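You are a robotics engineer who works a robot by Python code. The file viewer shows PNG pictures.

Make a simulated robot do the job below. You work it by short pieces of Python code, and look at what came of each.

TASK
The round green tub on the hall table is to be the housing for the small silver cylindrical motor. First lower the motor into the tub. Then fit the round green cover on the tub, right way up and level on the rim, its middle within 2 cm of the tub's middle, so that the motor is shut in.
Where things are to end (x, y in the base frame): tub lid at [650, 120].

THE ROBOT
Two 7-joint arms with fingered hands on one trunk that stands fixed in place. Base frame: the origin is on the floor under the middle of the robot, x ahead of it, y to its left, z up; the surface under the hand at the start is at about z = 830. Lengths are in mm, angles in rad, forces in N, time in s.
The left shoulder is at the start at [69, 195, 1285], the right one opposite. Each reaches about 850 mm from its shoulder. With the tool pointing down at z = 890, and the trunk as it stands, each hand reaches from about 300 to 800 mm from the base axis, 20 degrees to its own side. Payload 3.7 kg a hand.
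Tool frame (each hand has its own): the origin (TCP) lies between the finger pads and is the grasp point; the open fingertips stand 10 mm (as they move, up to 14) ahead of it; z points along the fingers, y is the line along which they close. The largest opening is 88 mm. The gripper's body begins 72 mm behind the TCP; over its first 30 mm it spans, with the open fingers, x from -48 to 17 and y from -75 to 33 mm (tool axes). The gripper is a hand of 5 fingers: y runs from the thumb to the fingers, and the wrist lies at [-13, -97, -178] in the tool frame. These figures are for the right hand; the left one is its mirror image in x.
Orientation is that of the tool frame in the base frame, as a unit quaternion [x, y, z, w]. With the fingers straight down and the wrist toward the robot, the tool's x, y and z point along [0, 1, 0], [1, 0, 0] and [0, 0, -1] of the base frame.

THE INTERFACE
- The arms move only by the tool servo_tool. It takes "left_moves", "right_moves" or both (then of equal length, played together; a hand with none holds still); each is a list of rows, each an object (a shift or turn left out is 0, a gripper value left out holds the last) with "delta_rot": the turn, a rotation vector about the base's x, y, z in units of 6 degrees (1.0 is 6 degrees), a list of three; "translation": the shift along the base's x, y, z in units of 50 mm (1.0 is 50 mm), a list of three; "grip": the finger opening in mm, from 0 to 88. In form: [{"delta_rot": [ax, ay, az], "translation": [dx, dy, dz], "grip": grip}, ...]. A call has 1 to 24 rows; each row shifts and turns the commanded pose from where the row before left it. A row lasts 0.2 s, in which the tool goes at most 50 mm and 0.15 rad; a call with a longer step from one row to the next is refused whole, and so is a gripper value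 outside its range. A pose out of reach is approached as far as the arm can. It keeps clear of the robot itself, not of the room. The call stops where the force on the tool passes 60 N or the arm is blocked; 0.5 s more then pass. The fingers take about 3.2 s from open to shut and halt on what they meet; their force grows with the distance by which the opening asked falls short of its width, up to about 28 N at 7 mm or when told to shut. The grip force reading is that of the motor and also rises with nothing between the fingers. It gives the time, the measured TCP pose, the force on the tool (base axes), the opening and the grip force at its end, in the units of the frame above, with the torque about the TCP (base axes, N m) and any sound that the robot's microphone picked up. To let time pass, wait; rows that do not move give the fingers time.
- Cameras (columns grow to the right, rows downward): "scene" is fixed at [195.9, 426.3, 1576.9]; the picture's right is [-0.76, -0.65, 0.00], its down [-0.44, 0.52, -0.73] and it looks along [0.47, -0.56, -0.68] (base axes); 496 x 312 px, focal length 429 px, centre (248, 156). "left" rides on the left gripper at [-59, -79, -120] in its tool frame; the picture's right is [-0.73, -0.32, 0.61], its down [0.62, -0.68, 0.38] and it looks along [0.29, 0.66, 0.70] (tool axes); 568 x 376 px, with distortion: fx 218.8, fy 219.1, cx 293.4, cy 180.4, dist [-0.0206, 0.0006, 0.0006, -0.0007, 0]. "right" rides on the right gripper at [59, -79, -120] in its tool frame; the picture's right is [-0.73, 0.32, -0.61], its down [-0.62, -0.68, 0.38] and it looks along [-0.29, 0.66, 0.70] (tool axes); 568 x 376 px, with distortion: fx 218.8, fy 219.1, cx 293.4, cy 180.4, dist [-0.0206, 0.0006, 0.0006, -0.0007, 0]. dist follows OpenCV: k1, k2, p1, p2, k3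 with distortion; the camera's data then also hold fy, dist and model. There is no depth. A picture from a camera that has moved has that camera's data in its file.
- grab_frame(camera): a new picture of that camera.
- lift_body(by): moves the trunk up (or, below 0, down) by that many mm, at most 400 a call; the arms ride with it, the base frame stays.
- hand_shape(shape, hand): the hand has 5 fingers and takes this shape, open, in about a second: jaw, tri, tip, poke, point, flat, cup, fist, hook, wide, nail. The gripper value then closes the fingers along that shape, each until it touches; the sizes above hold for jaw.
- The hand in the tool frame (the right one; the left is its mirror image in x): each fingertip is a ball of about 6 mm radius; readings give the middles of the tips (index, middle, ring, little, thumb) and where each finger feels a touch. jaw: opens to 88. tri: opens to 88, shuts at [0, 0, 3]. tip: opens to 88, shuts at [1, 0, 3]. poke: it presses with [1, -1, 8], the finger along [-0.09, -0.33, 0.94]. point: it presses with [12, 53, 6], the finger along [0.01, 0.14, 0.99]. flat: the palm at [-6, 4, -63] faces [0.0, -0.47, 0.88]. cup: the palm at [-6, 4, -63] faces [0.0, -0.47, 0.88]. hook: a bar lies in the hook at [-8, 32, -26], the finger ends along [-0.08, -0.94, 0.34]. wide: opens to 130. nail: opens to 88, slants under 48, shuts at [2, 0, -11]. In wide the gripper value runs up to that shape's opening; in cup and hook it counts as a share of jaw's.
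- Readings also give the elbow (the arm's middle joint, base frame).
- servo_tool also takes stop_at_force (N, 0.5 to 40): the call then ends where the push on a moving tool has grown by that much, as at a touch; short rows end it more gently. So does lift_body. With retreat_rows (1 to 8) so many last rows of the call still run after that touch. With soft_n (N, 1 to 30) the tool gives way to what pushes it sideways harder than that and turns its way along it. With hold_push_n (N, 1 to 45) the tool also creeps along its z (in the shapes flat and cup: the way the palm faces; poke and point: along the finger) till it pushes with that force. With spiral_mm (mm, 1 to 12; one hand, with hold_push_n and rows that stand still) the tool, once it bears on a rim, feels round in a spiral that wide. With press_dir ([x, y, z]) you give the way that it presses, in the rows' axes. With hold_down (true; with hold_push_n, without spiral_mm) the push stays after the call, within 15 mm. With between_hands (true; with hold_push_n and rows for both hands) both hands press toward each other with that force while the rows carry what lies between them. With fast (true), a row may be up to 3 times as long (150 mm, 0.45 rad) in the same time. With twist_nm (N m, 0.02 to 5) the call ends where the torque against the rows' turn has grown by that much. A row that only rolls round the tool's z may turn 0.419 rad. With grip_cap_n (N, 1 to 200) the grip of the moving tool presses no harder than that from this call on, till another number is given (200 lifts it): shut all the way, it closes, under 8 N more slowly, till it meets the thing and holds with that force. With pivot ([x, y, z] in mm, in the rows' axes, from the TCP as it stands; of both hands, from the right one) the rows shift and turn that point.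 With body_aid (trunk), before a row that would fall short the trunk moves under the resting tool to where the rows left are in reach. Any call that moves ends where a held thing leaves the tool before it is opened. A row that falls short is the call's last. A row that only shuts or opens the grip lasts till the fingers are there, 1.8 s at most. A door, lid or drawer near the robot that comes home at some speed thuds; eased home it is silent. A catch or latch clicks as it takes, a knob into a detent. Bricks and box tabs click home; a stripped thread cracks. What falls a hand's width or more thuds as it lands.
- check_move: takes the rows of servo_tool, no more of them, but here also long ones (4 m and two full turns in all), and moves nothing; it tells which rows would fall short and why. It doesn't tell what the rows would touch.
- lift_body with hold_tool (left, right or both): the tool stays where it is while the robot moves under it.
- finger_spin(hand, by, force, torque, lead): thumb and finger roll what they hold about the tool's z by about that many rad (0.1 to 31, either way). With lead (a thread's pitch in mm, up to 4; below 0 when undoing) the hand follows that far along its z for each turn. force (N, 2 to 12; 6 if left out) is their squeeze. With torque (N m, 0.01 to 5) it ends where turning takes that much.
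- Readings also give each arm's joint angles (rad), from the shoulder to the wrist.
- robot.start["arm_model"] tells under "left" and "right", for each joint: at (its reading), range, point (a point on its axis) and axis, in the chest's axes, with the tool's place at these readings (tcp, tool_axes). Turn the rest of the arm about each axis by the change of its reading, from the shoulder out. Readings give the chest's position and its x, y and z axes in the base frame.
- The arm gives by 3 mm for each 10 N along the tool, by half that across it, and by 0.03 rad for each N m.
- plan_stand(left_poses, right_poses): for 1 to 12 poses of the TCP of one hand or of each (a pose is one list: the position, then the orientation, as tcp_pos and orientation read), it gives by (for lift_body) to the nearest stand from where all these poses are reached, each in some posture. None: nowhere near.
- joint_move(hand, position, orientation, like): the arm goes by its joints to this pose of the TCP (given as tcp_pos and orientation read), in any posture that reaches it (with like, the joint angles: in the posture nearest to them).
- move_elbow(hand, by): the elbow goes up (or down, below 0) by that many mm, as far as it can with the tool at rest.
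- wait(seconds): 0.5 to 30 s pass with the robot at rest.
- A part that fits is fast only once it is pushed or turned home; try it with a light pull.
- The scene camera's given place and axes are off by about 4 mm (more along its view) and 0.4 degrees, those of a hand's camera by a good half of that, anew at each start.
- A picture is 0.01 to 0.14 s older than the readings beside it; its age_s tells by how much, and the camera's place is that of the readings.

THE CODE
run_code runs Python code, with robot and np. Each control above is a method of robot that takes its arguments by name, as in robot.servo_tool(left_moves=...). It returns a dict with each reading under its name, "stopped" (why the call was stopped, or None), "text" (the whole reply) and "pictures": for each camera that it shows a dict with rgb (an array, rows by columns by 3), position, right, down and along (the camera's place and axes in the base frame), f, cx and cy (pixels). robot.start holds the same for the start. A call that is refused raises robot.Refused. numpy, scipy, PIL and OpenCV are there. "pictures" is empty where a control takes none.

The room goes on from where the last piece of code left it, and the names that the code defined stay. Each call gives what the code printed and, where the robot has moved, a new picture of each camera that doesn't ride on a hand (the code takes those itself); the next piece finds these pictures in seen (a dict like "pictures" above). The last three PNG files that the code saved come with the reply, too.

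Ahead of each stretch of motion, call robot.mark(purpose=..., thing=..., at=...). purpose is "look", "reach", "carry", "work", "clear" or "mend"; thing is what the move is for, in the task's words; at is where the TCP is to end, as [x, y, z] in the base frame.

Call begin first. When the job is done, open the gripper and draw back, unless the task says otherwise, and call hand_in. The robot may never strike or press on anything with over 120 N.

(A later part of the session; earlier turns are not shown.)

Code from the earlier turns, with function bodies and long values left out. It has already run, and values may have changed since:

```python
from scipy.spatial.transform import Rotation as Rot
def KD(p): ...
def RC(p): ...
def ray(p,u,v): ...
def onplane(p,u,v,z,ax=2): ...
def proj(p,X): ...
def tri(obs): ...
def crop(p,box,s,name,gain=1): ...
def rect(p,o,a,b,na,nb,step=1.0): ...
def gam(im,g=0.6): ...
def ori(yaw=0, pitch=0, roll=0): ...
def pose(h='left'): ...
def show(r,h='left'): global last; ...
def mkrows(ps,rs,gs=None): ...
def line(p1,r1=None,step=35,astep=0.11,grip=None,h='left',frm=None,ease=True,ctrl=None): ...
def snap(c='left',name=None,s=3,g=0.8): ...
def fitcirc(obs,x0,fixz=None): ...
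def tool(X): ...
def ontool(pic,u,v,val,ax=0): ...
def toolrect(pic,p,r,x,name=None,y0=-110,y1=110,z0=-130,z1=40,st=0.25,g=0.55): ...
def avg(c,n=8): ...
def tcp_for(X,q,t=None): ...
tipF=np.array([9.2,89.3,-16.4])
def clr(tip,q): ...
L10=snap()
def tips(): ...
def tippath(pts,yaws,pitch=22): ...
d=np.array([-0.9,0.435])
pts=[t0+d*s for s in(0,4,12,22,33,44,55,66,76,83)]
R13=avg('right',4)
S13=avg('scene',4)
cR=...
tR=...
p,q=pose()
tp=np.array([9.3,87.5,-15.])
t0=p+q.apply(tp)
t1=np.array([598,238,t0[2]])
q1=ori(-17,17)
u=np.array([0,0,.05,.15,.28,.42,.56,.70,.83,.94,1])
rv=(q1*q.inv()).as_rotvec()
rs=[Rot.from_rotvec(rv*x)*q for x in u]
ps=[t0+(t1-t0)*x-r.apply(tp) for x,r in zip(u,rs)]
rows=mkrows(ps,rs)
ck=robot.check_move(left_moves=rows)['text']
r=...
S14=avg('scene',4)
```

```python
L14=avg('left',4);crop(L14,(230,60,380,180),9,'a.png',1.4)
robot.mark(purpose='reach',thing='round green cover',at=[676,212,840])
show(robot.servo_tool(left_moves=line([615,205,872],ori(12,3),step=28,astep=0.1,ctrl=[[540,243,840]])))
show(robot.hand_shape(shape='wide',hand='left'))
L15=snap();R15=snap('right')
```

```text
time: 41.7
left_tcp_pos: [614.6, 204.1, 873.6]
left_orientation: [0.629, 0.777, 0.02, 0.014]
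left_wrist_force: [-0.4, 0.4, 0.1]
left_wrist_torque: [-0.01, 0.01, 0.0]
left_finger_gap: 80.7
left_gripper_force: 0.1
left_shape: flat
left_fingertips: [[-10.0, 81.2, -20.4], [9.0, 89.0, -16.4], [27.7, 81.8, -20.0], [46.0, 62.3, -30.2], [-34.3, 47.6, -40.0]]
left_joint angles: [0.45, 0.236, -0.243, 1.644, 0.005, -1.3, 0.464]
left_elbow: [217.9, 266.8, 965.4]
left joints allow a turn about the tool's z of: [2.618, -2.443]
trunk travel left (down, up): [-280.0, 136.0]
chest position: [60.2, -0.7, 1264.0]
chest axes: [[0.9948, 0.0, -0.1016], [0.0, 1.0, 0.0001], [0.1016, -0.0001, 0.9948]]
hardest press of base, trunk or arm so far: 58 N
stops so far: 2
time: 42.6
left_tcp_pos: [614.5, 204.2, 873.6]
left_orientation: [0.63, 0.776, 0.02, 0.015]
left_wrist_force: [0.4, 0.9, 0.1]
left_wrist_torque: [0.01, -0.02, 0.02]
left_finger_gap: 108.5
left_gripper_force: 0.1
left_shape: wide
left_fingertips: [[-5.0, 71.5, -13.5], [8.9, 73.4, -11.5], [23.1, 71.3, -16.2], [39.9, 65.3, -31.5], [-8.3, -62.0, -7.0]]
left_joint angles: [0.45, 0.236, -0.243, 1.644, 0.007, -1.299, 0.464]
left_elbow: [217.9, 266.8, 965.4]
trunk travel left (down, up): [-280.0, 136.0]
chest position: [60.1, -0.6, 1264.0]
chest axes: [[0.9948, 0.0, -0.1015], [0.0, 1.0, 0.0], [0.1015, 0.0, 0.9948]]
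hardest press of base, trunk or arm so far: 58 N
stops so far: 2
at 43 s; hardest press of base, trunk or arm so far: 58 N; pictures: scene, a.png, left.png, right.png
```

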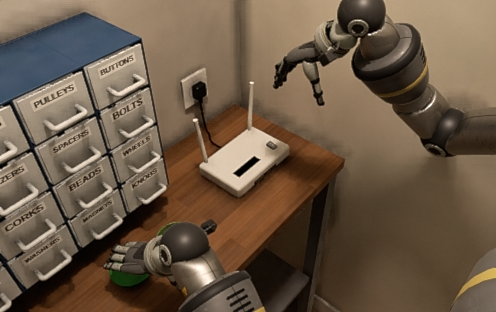

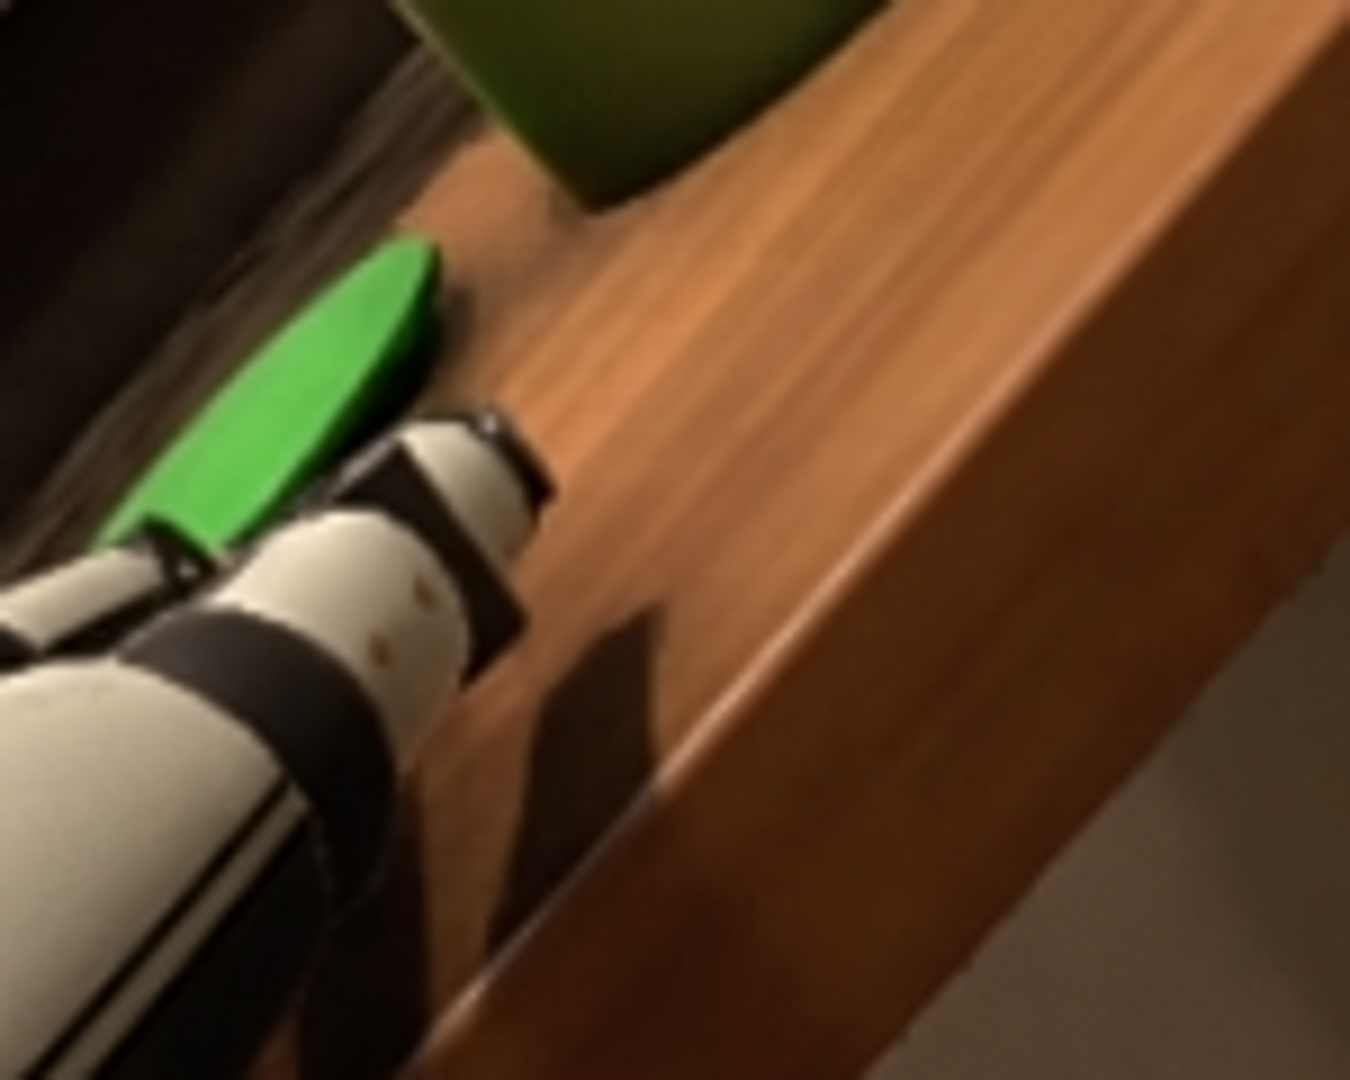

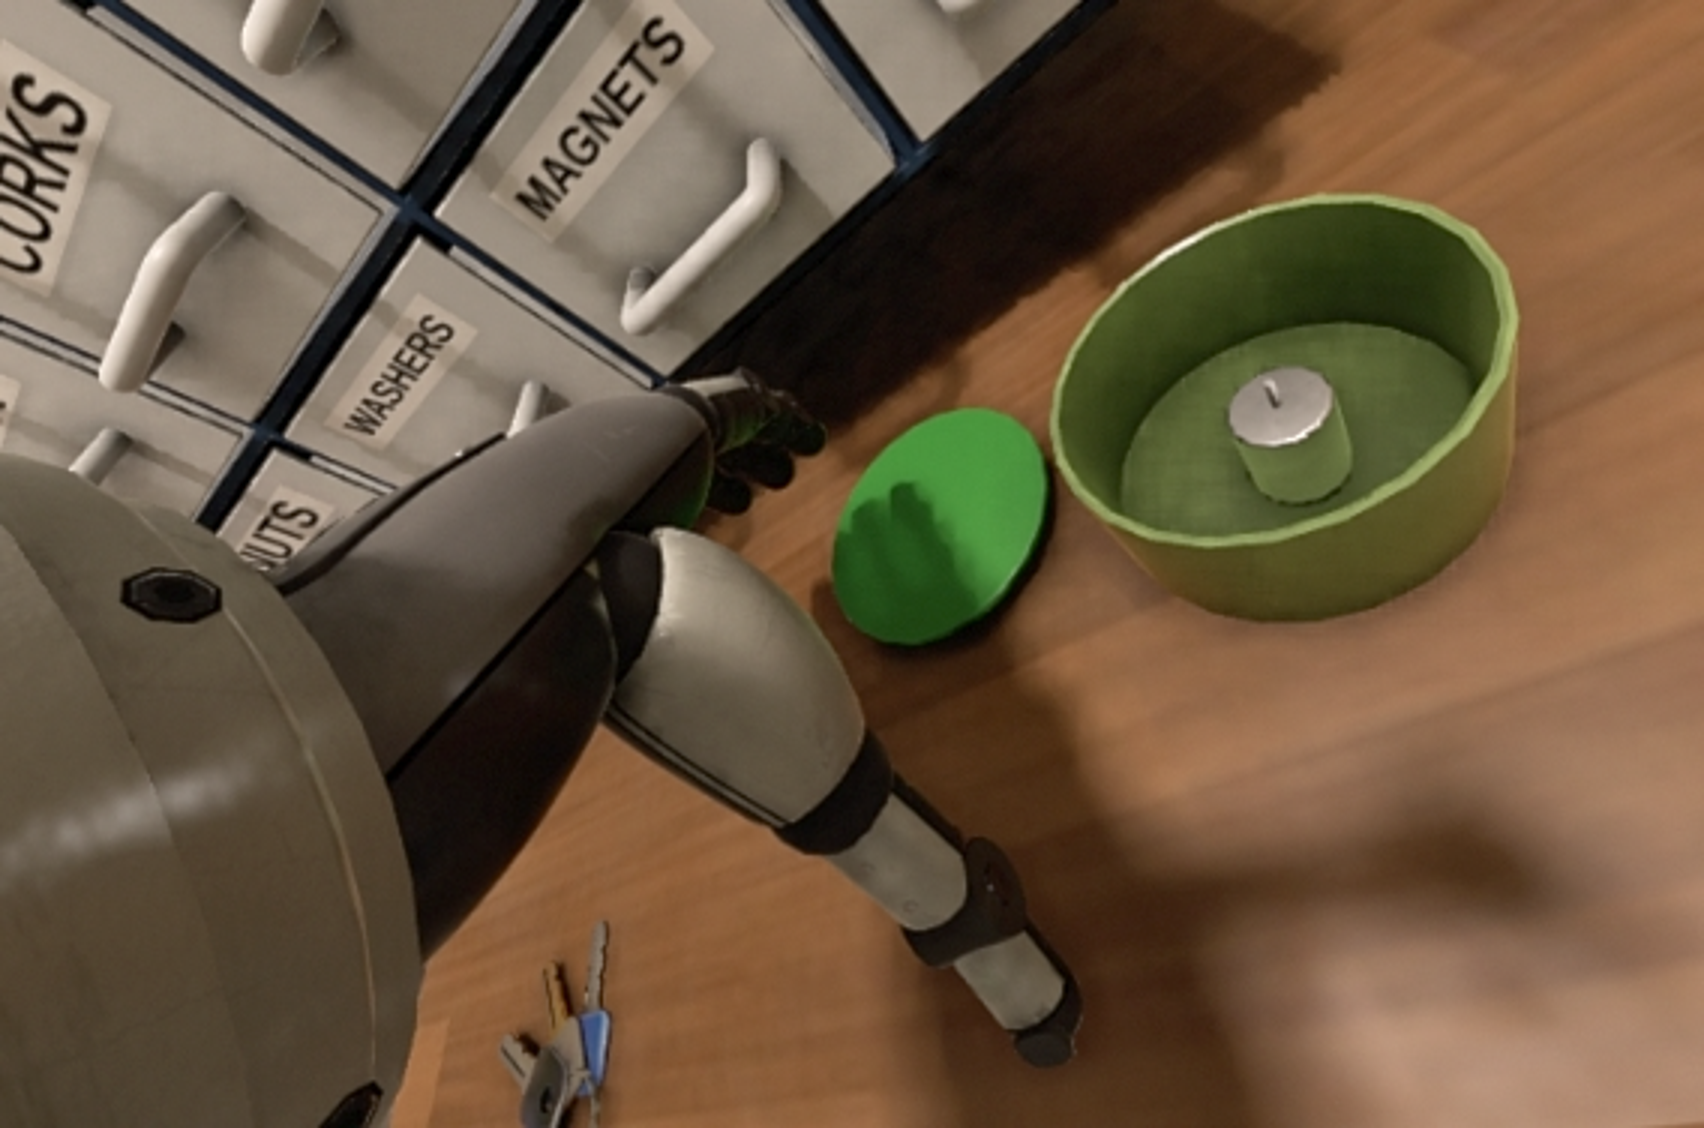

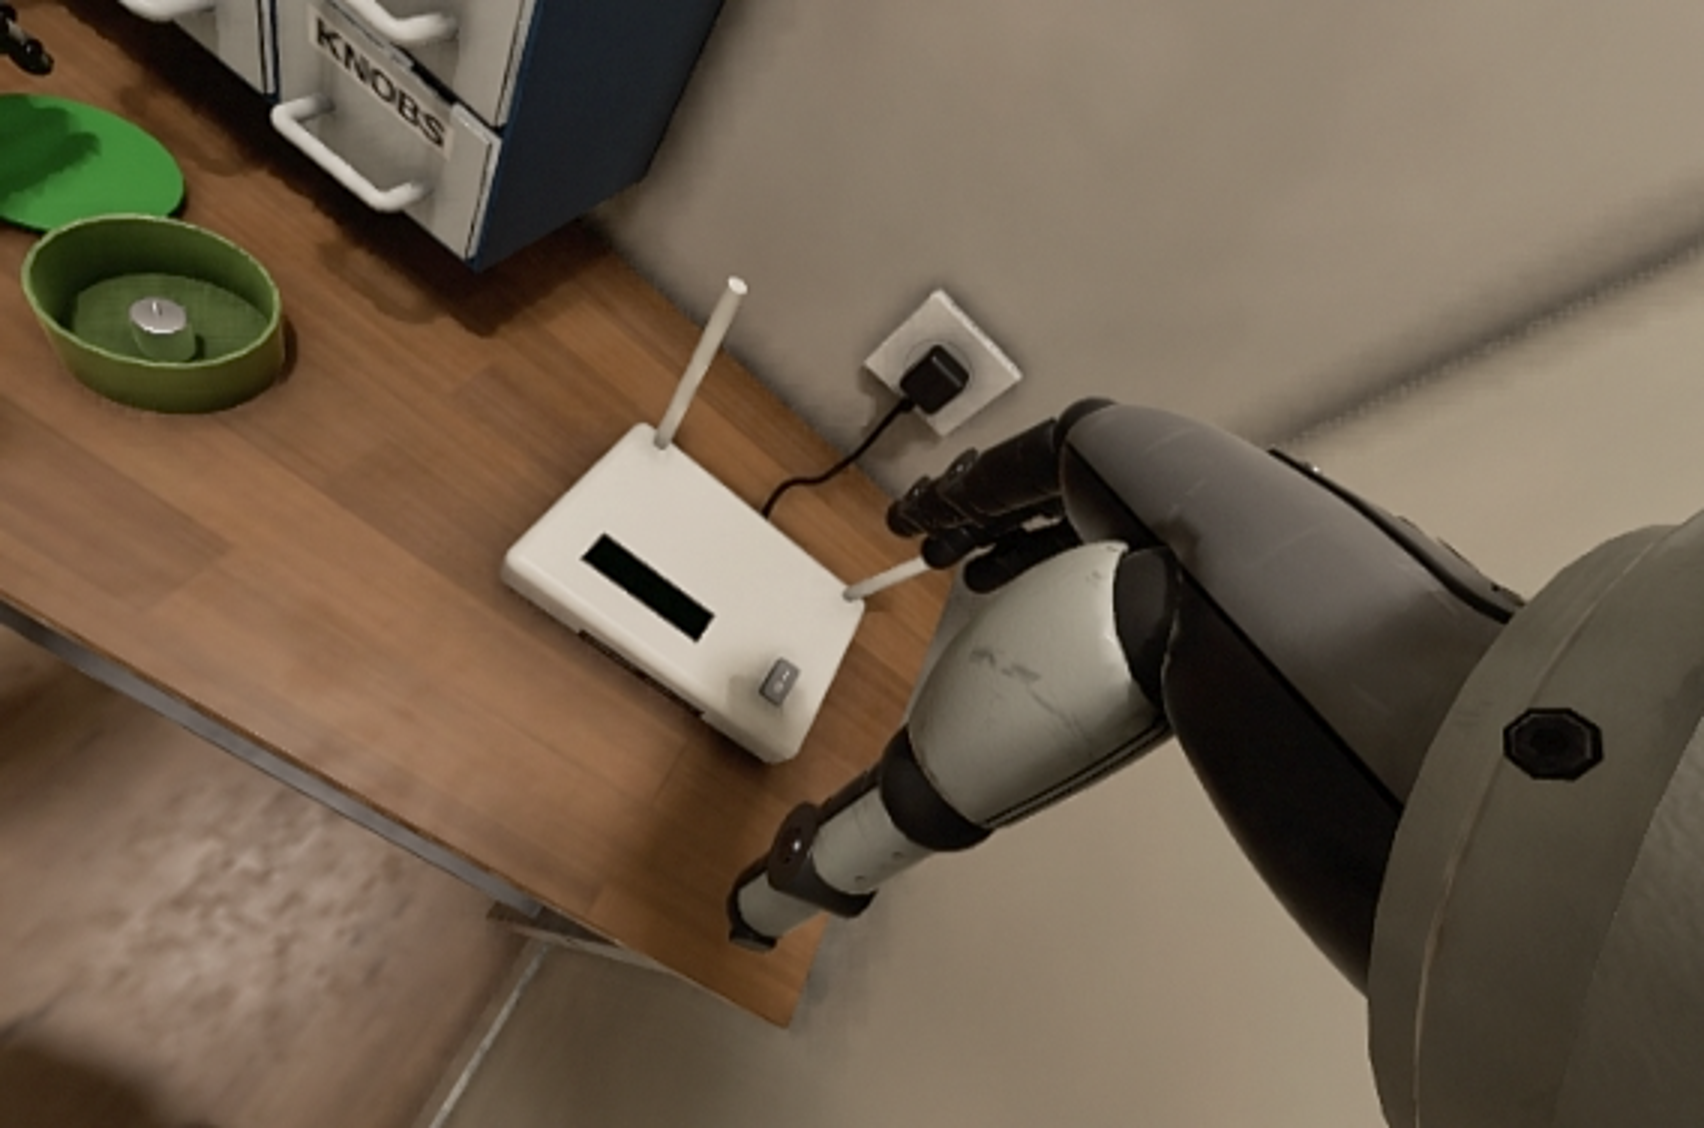

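```python
from scipy.ndimage import map_coordinates, gaussian_filter1d
def edgepts(p,c,z,r0,angs,feat,w=5,sign=-1):
    img=feat(np.array(p['rgb'],float));out=[]
    for a in np.radians(angs):
        rr=np.arange(r0-w,r0+w,0.1)
        X=np.c_[c[0]+rr*np.cos(a),c[1]+rr*np.sin(a),np.full_like(rr,z)]
        uv=proj(p,X)
        if uv.min()<1 or uv[:,0].max()>img.shape[1]-2 or uv[:,1].max()>img.shape[0]-2: continue
        v=map_coordinates(img,[uv[:,1]-.5,uv[:,0]-.5],order=3)
        g=sign*gaussian_filter1d(v,3,order=1);i=np.argmax(g)
        out.append((p,*uv[i]))
    return out
green=lambda im:im[...,1]-im[...,0]
L15=avg('left',5);R15=avg('right',5)
eL=edgepts(L15,(678,213),839,42,np.arange(0,360,10),green,8)
x=fitcirc(eL,[678,213,839,42],839);print(x)
eR=edgepts(R15,x[0][:2],839,42,np.arange(-60,150,10),green,5)
print(fitcirc(eR,[678,213,839,42],839))
print(fitcirc(eL+eR,[678,213,839,42])[0])
print(tri([(L15,1273/3,404/3),(R15,156/3,315/3)]))
rim15=[(L15,u/3,v/3) for u,v in[(1056,440),(1075,375),(1130,290),(1220,228),(1320,198),(1400,202),(1468,232),(1506,290),(1503,370),(1455,440),(1385,495),(1290,533),(1190,542),(1120,522),(1075,485)]]
for z in(870,872.5):print(z,fitcirc(rim15,[640,115,872,40],z)[0])
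print(fitcirc(rim15+tR,[640,115,872,40])[0])
# lid height from the low view
for u,v in[(420,240),(300,310),(200,410),(350,390),(260,500)]:
    print([ (z,round(np.linalg.norm(onplane(L14,230+u/9,60+v/9,z)[:2]-x[0][:2]),1)) for z in(835,836,837,838,839,840)])
print('handle',tri([(L15,638/3,320/3),(L10,338/3,340/3)]),tri([(L15,762/3,197/3),(L10,517/3,167/3)]))
```

```text
(array([ 679.279,  207.075, 4139.989,   42.39 ]), array([ 0.363,  0.232,  0.18 ,  0.276, -0.102,  0.313, -0.186, -0.522, -0.203, -0.336,  0.076, -0.27 , -0.074, -0.131, -0.037,  0.018,  0.047,
        0.662,  0.197, -0.131,  0.498,  0.336, -0.487, -0.048, -0.099, -0.11 , -0.252,  0.095,  0.047, -0.19 , -0.319,  0.049,  0.094, -0.207,
        0.108,  0.112]))
(array([678.035, 210.725, 847.364,  41.753]), array([ 0.176,  0.005, -0.168,  0.061, -0.097, -0.033,  0.067, -0.379,  0.143,  0.357, -0.014, -0.051,  0.168, -0.234]))
[675.38  205.219 843.532  41.236]
(array([632.748, 112.424, 865.547]), [array([0.224, 0.165]), array([ 0.071, -0.111])])
870 [ 642.46   112.54  -216.484   40.381]
872.5 [640.356 112.915 872.     39.529]
[638.203 113.94  875.961  38.756]
[(835, np.float64(52.0)), (836, np.float64(48.6)), (837, np.float64(45.8)), (838, np.float64(43.7)), (839, np.float64(42.3)), (840, np.float64(41.7))]
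[(835, np.float64(73.4)), (836, np.float64(67.1)), (837, np.float64(60.8)), (838, np.float64(54.6)), (839, np.float64(48.6)), (840, np.float64(42.9))]
[(835, np.float64(78.5)), (836, np.float64(71.6)), (837, np.float64(64.6)), (838, np.float64(57.7)), (839, np.float64(50.8)), (840, np.float64(43.9))]
[(835, np.float64(23.0)), (836, np.float64(25.6)), (837, np.float64(28.9)), (838, np.float64(32.8)), (839, np.float64(37.0)), (840, np.float64(41.5))]
[(835, np.float64(14.4)), (836, np.float64(19.6)), (837, np.float64(24.8)), (838, np.float64(29.9)), (839, np.float64(35.1)), (840, np.float64(40.3))]
handle (array([714.472, 233.379, 935.579]), [array([-1.316,  0.217]), array([ 2.194, -0.046])]) (array([712.968, 181.931, 935.348]), [array([-0.464, -0.001]), array([0.567, 0.028])])
at 43 s; hardest press of base, trunk or arm so far: 58 N; pictures: none, as the robot has not moved
```

```python
def ori2(yaw,pitch,bank): # bank>0: little-finger side down
    return Rot.from_euler('z',yaw,degrees=True)*Rot.from_euler('x',-bank,degrees=True)*ori(0,pitch)
G=ori2(12,1,2)
robot.mark(purpose='reach',thing='round green cover',at=[678,204.5,839.5])
show(robot.servo_tool(left_moves=line([655,202,848],ori2(12,4,1),step=15,grip=104,ctrl=[[625,203,850]])))
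print(tips())
r=robot.servo_tool(left_moves=line([678,204.5,840],G,step=5,ease=False,ctrl=[[672,204,848],[678,204.5,848]]),stop_at_force=3);show(r);print(tips())
L16=snap();R16=snap('right')
```

```text
time: 44.3
left_tcp_pos: [655.1, 202.6, 846.4]
left_orientation: [0.628, 0.778, 0.02, 0.029]
left_wrist_force: [-0.4, -0.4, 0.9]
left_wrist_torque: [-0.02, 0.03, 0.02]
left_finger_gap: 104.8
left_gripper_force: 0.0
left_shape: wide
left_fingertips: [[-4.2, 57.3, -2.2], [9.1, 58.0, -0.3], [22.8, 57.7, -4.0], [36.5, 55.6, -22.1], [0.2, -58.7, -3.4]]
left_joint angles: [0.545, 0.218, -0.281, 1.414, 0.014, -1.14, 0.497]
left_elbow: [246.8, 259.4, 981.0]
left joints allow a turn about the tool's z of: [1.92, -1.745]
trunk travel left (down, up): [-280.0, 136.0]
chest position: [60.0, -0.5, 1264.3]
chest axes: [[0.9949, 0.0, -0.101], [0.0, 1.0, 0.0], [0.101, 0.0, 0.9949]]
hardest press of base, trunk or arm so far: 58 N
stops so far: 2
[[711.703 210.605 852.545]
 [709.723 223.743 850.431]
 [706.29  237.09  853.828]
 [700.091 250.134 871.468]
 [597.58  190.419 845.826]]
time: 45.8
left_tcp_pos: [678.5, 205.0, 840.5]
left_orientation: [0.627, 0.779, -0.001, 0.02]
left_wrist_force: [-0.1, 0.0, -0.2]
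left_wrist_torque: [0.01, 0.0, -0.01]
left_finger_gap: 105.7
left_gripper_force: 0.0
left_shape: wide
left_fingertips: [[-4.6, 57.1, -3.2], [8.4, 58.4, -1.7], [22.8, 57.7, -4.0], [36.1, 54.0, -21.7], [0.3, -57.6, -3.3]]
left_joint angles: [0.637, 0.199, -0.276, 1.255, 0.059, -1.11, 0.461]
left_elbow: [273.5, 253.4, 991.3]
left joints allow a turn about the tool's z of: [1.396, -1.396]
trunk travel left (down, up): [-280.0, 136.0]
chest position: [60.1, -0.5, 1264.2]
chest axes: [[0.9949, 0.0, -0.1011], [0.0, 1.0, 0.0], [0.1011, 0.0, 0.9949]]
hardest press of base, trunk or arm so far: 58 N
stops so far: 2
[[735.146 212.815 845.189]
 [733.688 225.747 843.3  ]
 [729.865 239.72  845.115]
 [722.887 252.386 862.283]
 [622.088 193.053 842.433]]
at 46 s; hardest press of base, trunk or arm so far: 58 N; pictures: scene, left.png, right.png
```

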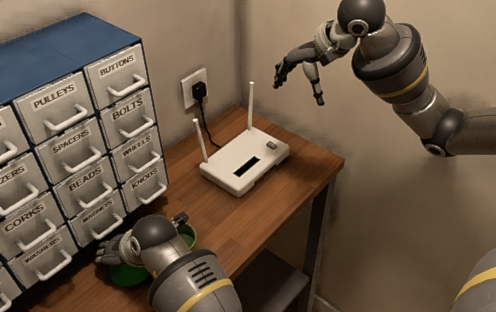

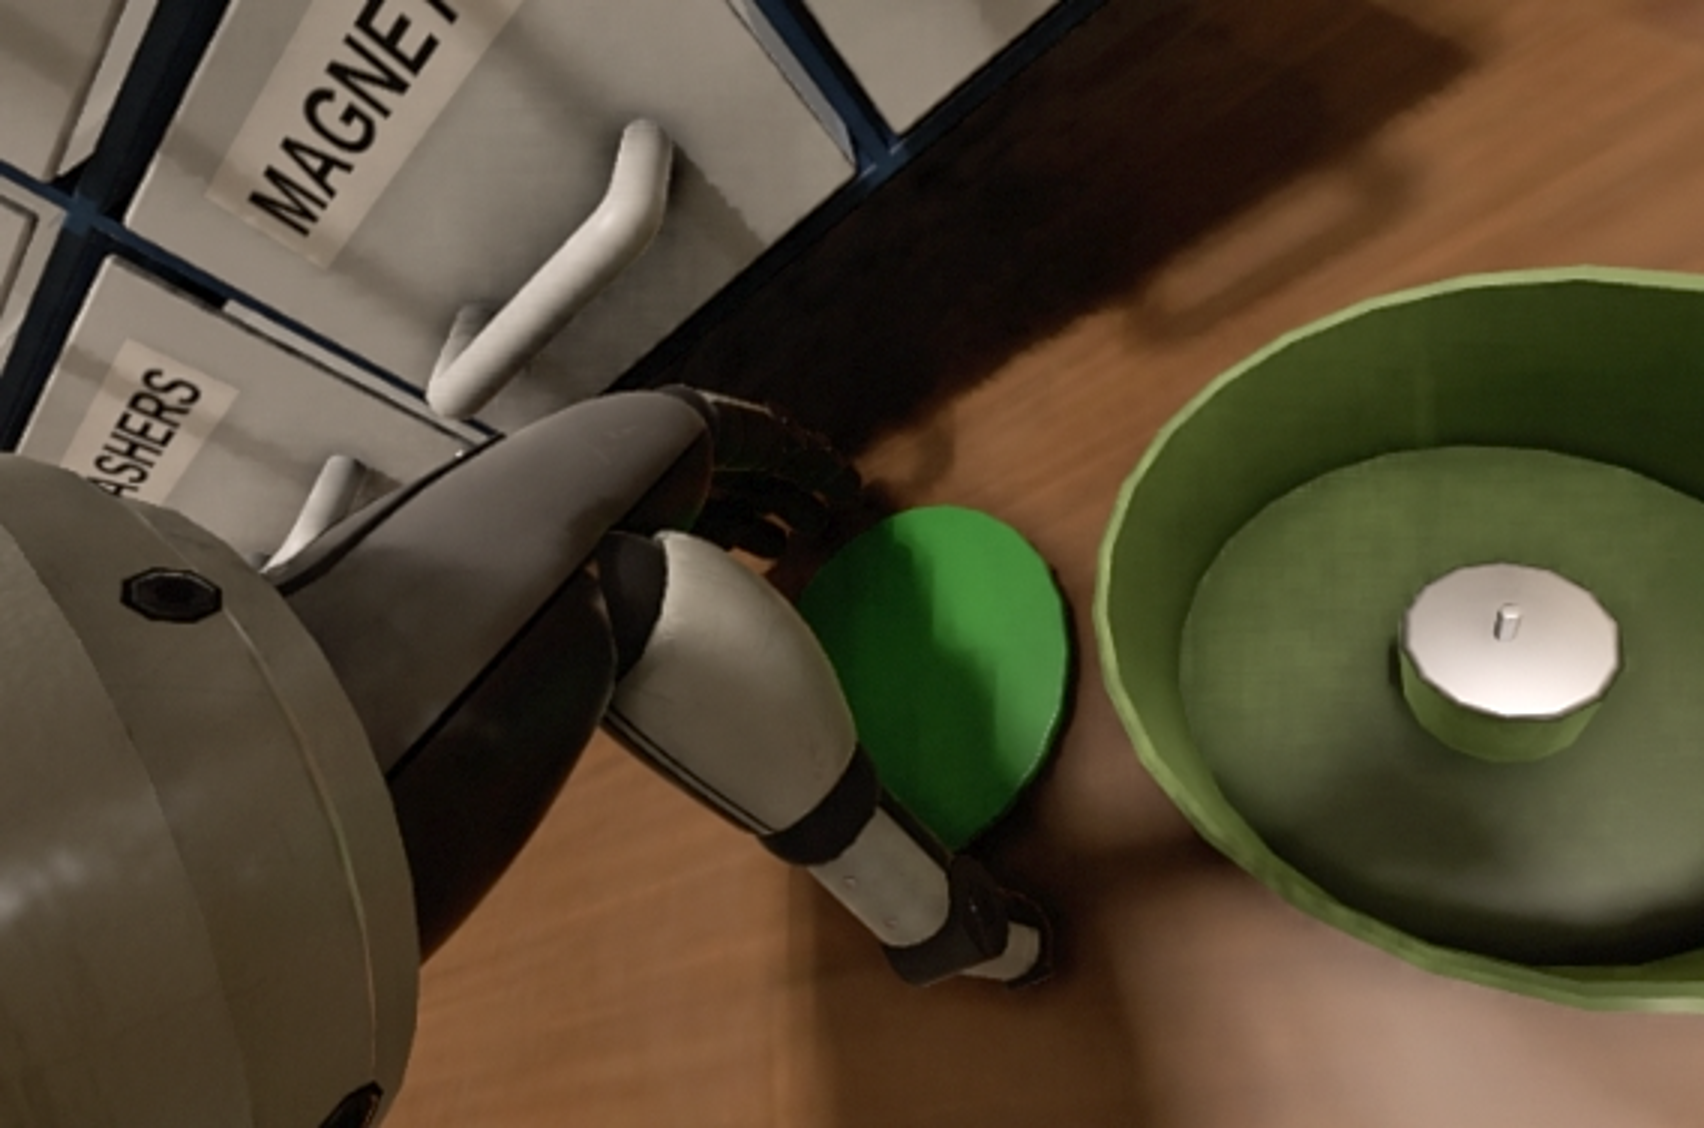

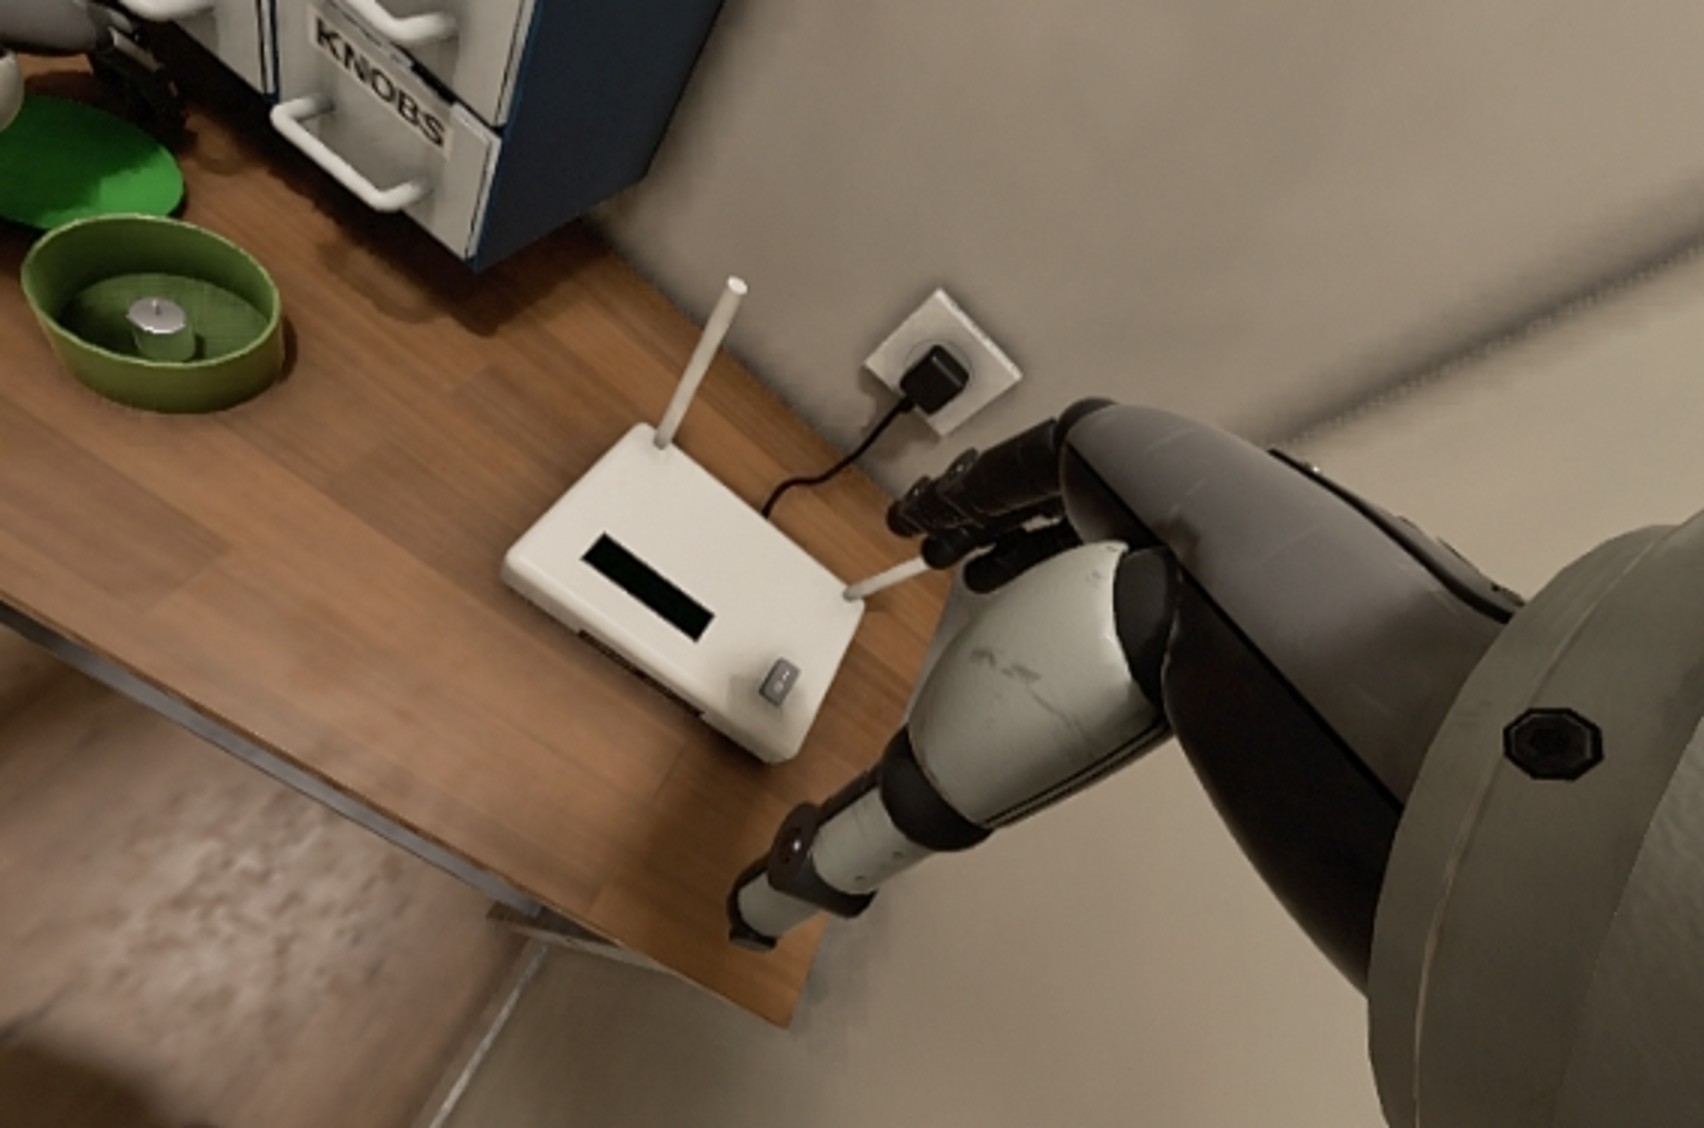

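```python
e=edgepts(L16,(678.5,207),839.3,42,np.arange(-165,40,10),green,6)
x=fitcirc(e,[678,207,839,42],839.3);print(x[0],np.abs(x[1]).max(),tool([*x[0][:2],839.3]))
print(fitcirc(e+eL,[678,207,839,42])[0])
rim16=[(L16,u/3,v/3) for u,v in[(1690,283),(1585,273),(1400,295),(1260,358),(1165,440),(1110,540),(1102,640),(1140,755),(1230,852),(1400,950),(1590,1000),(1690,1003)]]
print('tub',fitcirc(rim16+rim15,[640,115,872,40])[0],fitcirc(rim16,[640,115,872,40],872.5)[0])
r=robot.servo_tool(left_moves=[{'translation':[0,0,-1/50],'grip':92},{'translation':[0,0,-1/50]},{}],stop_at_force=3,grip_cap_n=7);show(r);print(tips())
```

```text
[679.276 206.731 838.466  42.401] 0.8337857678859066 [1.564 1.1   1.176]
[679.745 207.253 838.504  42.595]
tub [641.713 112.81  871.109  40.262] [641.289 113.11  876.073  39.924]
time: 46.8
left_tcp_pos: [678.8, 206.0, 839.4]
left_orientation: [0.627, 0.779, -0.001, 0.02]
left_wrist_force: [0.2, -0.1, -0.5]
left_wrist_torque: [0.01, 0.02, 0.01]
left_finger_gap: 92.6
left_gripper_force: 0.0
left_shape: wide
left_fingertips: [[-5.1, 52.8, 0.8], [9.3, 52.5, 1.8], [23.0, 51.9, -0.9], [36.3, 50.3, -18.0], [-0.4, -49.9, 1.5]]
left_joint angles: [0.642, 0.222, -0.311, 1.251, 0.08, -1.103, 0.49]
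left_elbow: [276.2, 261.3, 998.2]
left joints allow a turn about the tool's z of: [1.396, -1.396]
trunk travel left (down, up): [-280.0, 136.0]
chest position: [60.0, -0.5, 1264.1]
chest axes: [[0.9949, 0.0, -0.1013], [0.0, 1.0, -0.0001], [0.1013, 0.0001, 0.9949]]
hardest press of base, trunk or arm so far: 58 N
stops so far: 2
[[731.473 212.3   840.007]
 [728.139 226.27  838.535]
 [724.551 239.591 840.774]
 [719.642 252.691 857.392]
 [630.201 194.889 836.741]]
at 47 s; hardest press of base, trunk or arm so far: 58 N; pictures: scene
```

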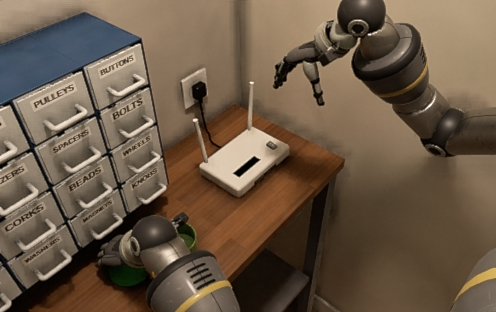

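```python
p,q=pose();G=ori2(12,0.1,2)
rows=mkrows([p,p+[0,0,-0.5]],[q,G])+[{'grip':74},{}]
r=robot.servo_tool(left_moves=rows,grip_cap_n=7);show(r);print(tips())
L17=snap()
```

```text
time: 48.4
left_tcp_pos: [678.5, 206.2, 839.2]
left_orientation: [0.63, 0.776, -0.011, 0.015]
left_wrist_force: [0.5, 0.5, 2.5]
left_mean force: [0.61, 0.25, 2.87]
left_wrist_torque: [0.04, -0.08, 0.0]
left_finger_gap: 79.4
left_gripper_force: 6.9
left_shape: wide
left_fingertips: [[-4.6, 44.6, 3.7], [9.3, 44.9, 2.5], [23.0, 41.5, 1.4], [36.1, 41.3, -12.2], [0.1, -47.1, 1.6]]
left_touch: [[-5.0, 40.1, 1.2], [9.4, 42.4, 4.1], [20.3, 36.8, 1.1], -, [0.7, -43.0, 1.4]]
left_joint angles: [0.654, 0.222, -0.309, 1.239, 0.105, -1.117, 0.471]
left_elbow: [274.8, 262.3, 1000.6]
left joints allow a turn about the tool's z of: [1.396, -1.396]
trunk travel left (down, up): [-280.0, 136.0]
chest position: [59.9, -0.7, 1264.2]
chest axes: [[0.9949, 0.0, -0.1011], [0.0, 1.0, 0.0001], [0.1011, -0.0001, 0.9949]]
hardest press of base, trunk or arm so far: 58 N
stops so far: 2
[[723.127 210.733 835.755]
 [720.556 224.432 836.438]
 [714.406 237.172 837.022]
 [711.392 250.432 850.126]
 [632.4   196.561 837.511]]
at 48 s; hardest press of base, trunk or arm so far: 58 N; pictures: scene, left.png
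```

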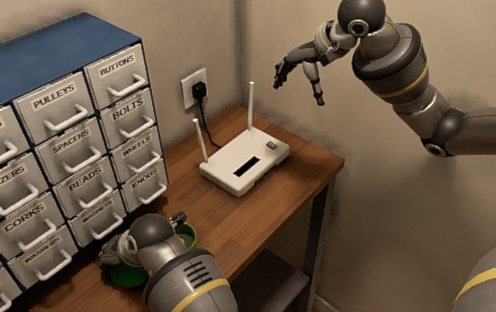

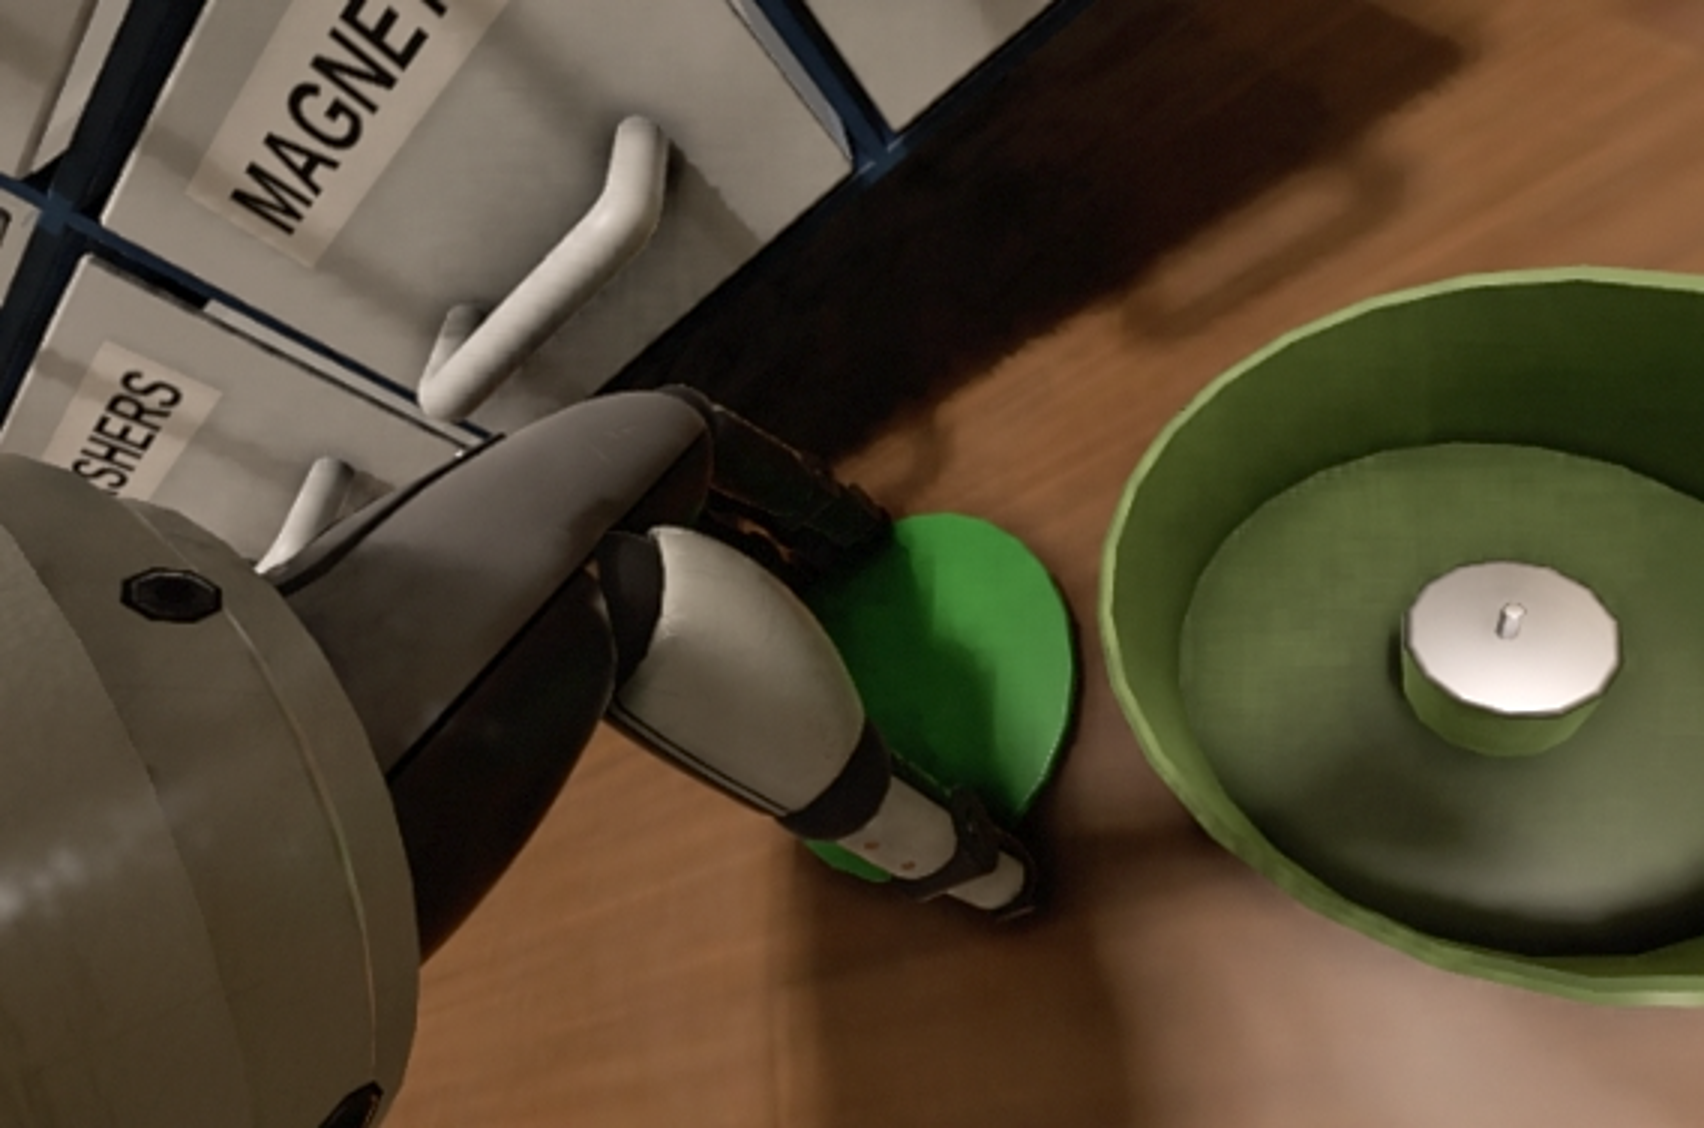

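```python
robot.mark(purpose='carry',thing='round green cover',at=[642,113,876])
G2=ori2(16,0.1,2)
r=robot.servo_tool(left_moves=line([632,203,888],G2,step=13,ctrl=[[675,207,849],[636,212,845],[630,212,870]]));show(r);print(tips())
L18=snap();R18=snap('right');S18=snap('scene')
```

```text
time: 50.5
left_tcp_pos: [630.2, 200.7, 886.5]
left_orientation: [0.602, 0.798, -0.012, 0.012]
left_wrist_force: [0.8, -0.1, 0.3]
left_wrist_torque: [0.0, 0.02, 0.02]
left_finger_gap: 79.4
left_gripper_force: 6.3
left_shape: wide
left_fingertips: [[-4.6, 44.6, 3.7], [9.3, 44.9, 2.5], [23.1, 42.1, -0.3], [36.1, 41.3, -12.2], [0.1, -47.1, 1.6]]
left_touch: [[-4.0, 39.8, 3.4], [9.4, 41.1, 2.4], [20.3, 37.1, 0.5], -, [0.1, -41.8, 0.9]]
left_joint angles: [0.546, 0.248, -0.281, 1.578, 0.052, -1.372, 0.555]
left_elbow: [245.6, 266.4, 979.6]
left joints allow a turn about the tool's z of: [2.269, -2.094]
trunk travel left (down, up): [-280.0, 136.0]
chest position: [60.1, -0.6, 1264.1]
chest axes: [[0.9948, 0.0, -0.1014], [0.0, 1.0, 0.0], [0.1014, 0.0, 0.9948]]
hardest press of base, trunk or arm so far: 58 N
stops so far: 2
[[674.366 208.399 882.747]
 [670.833 221.88  883.477]
 [664.339 234.467 885.825]
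 [659.944 247.14  897.285]
 [584.89  187.812 885.119]]
at 50 s; hardest press of base, trunk or arm so far: 58 N; pictures: scene, left.png, right.png, scene.png
```

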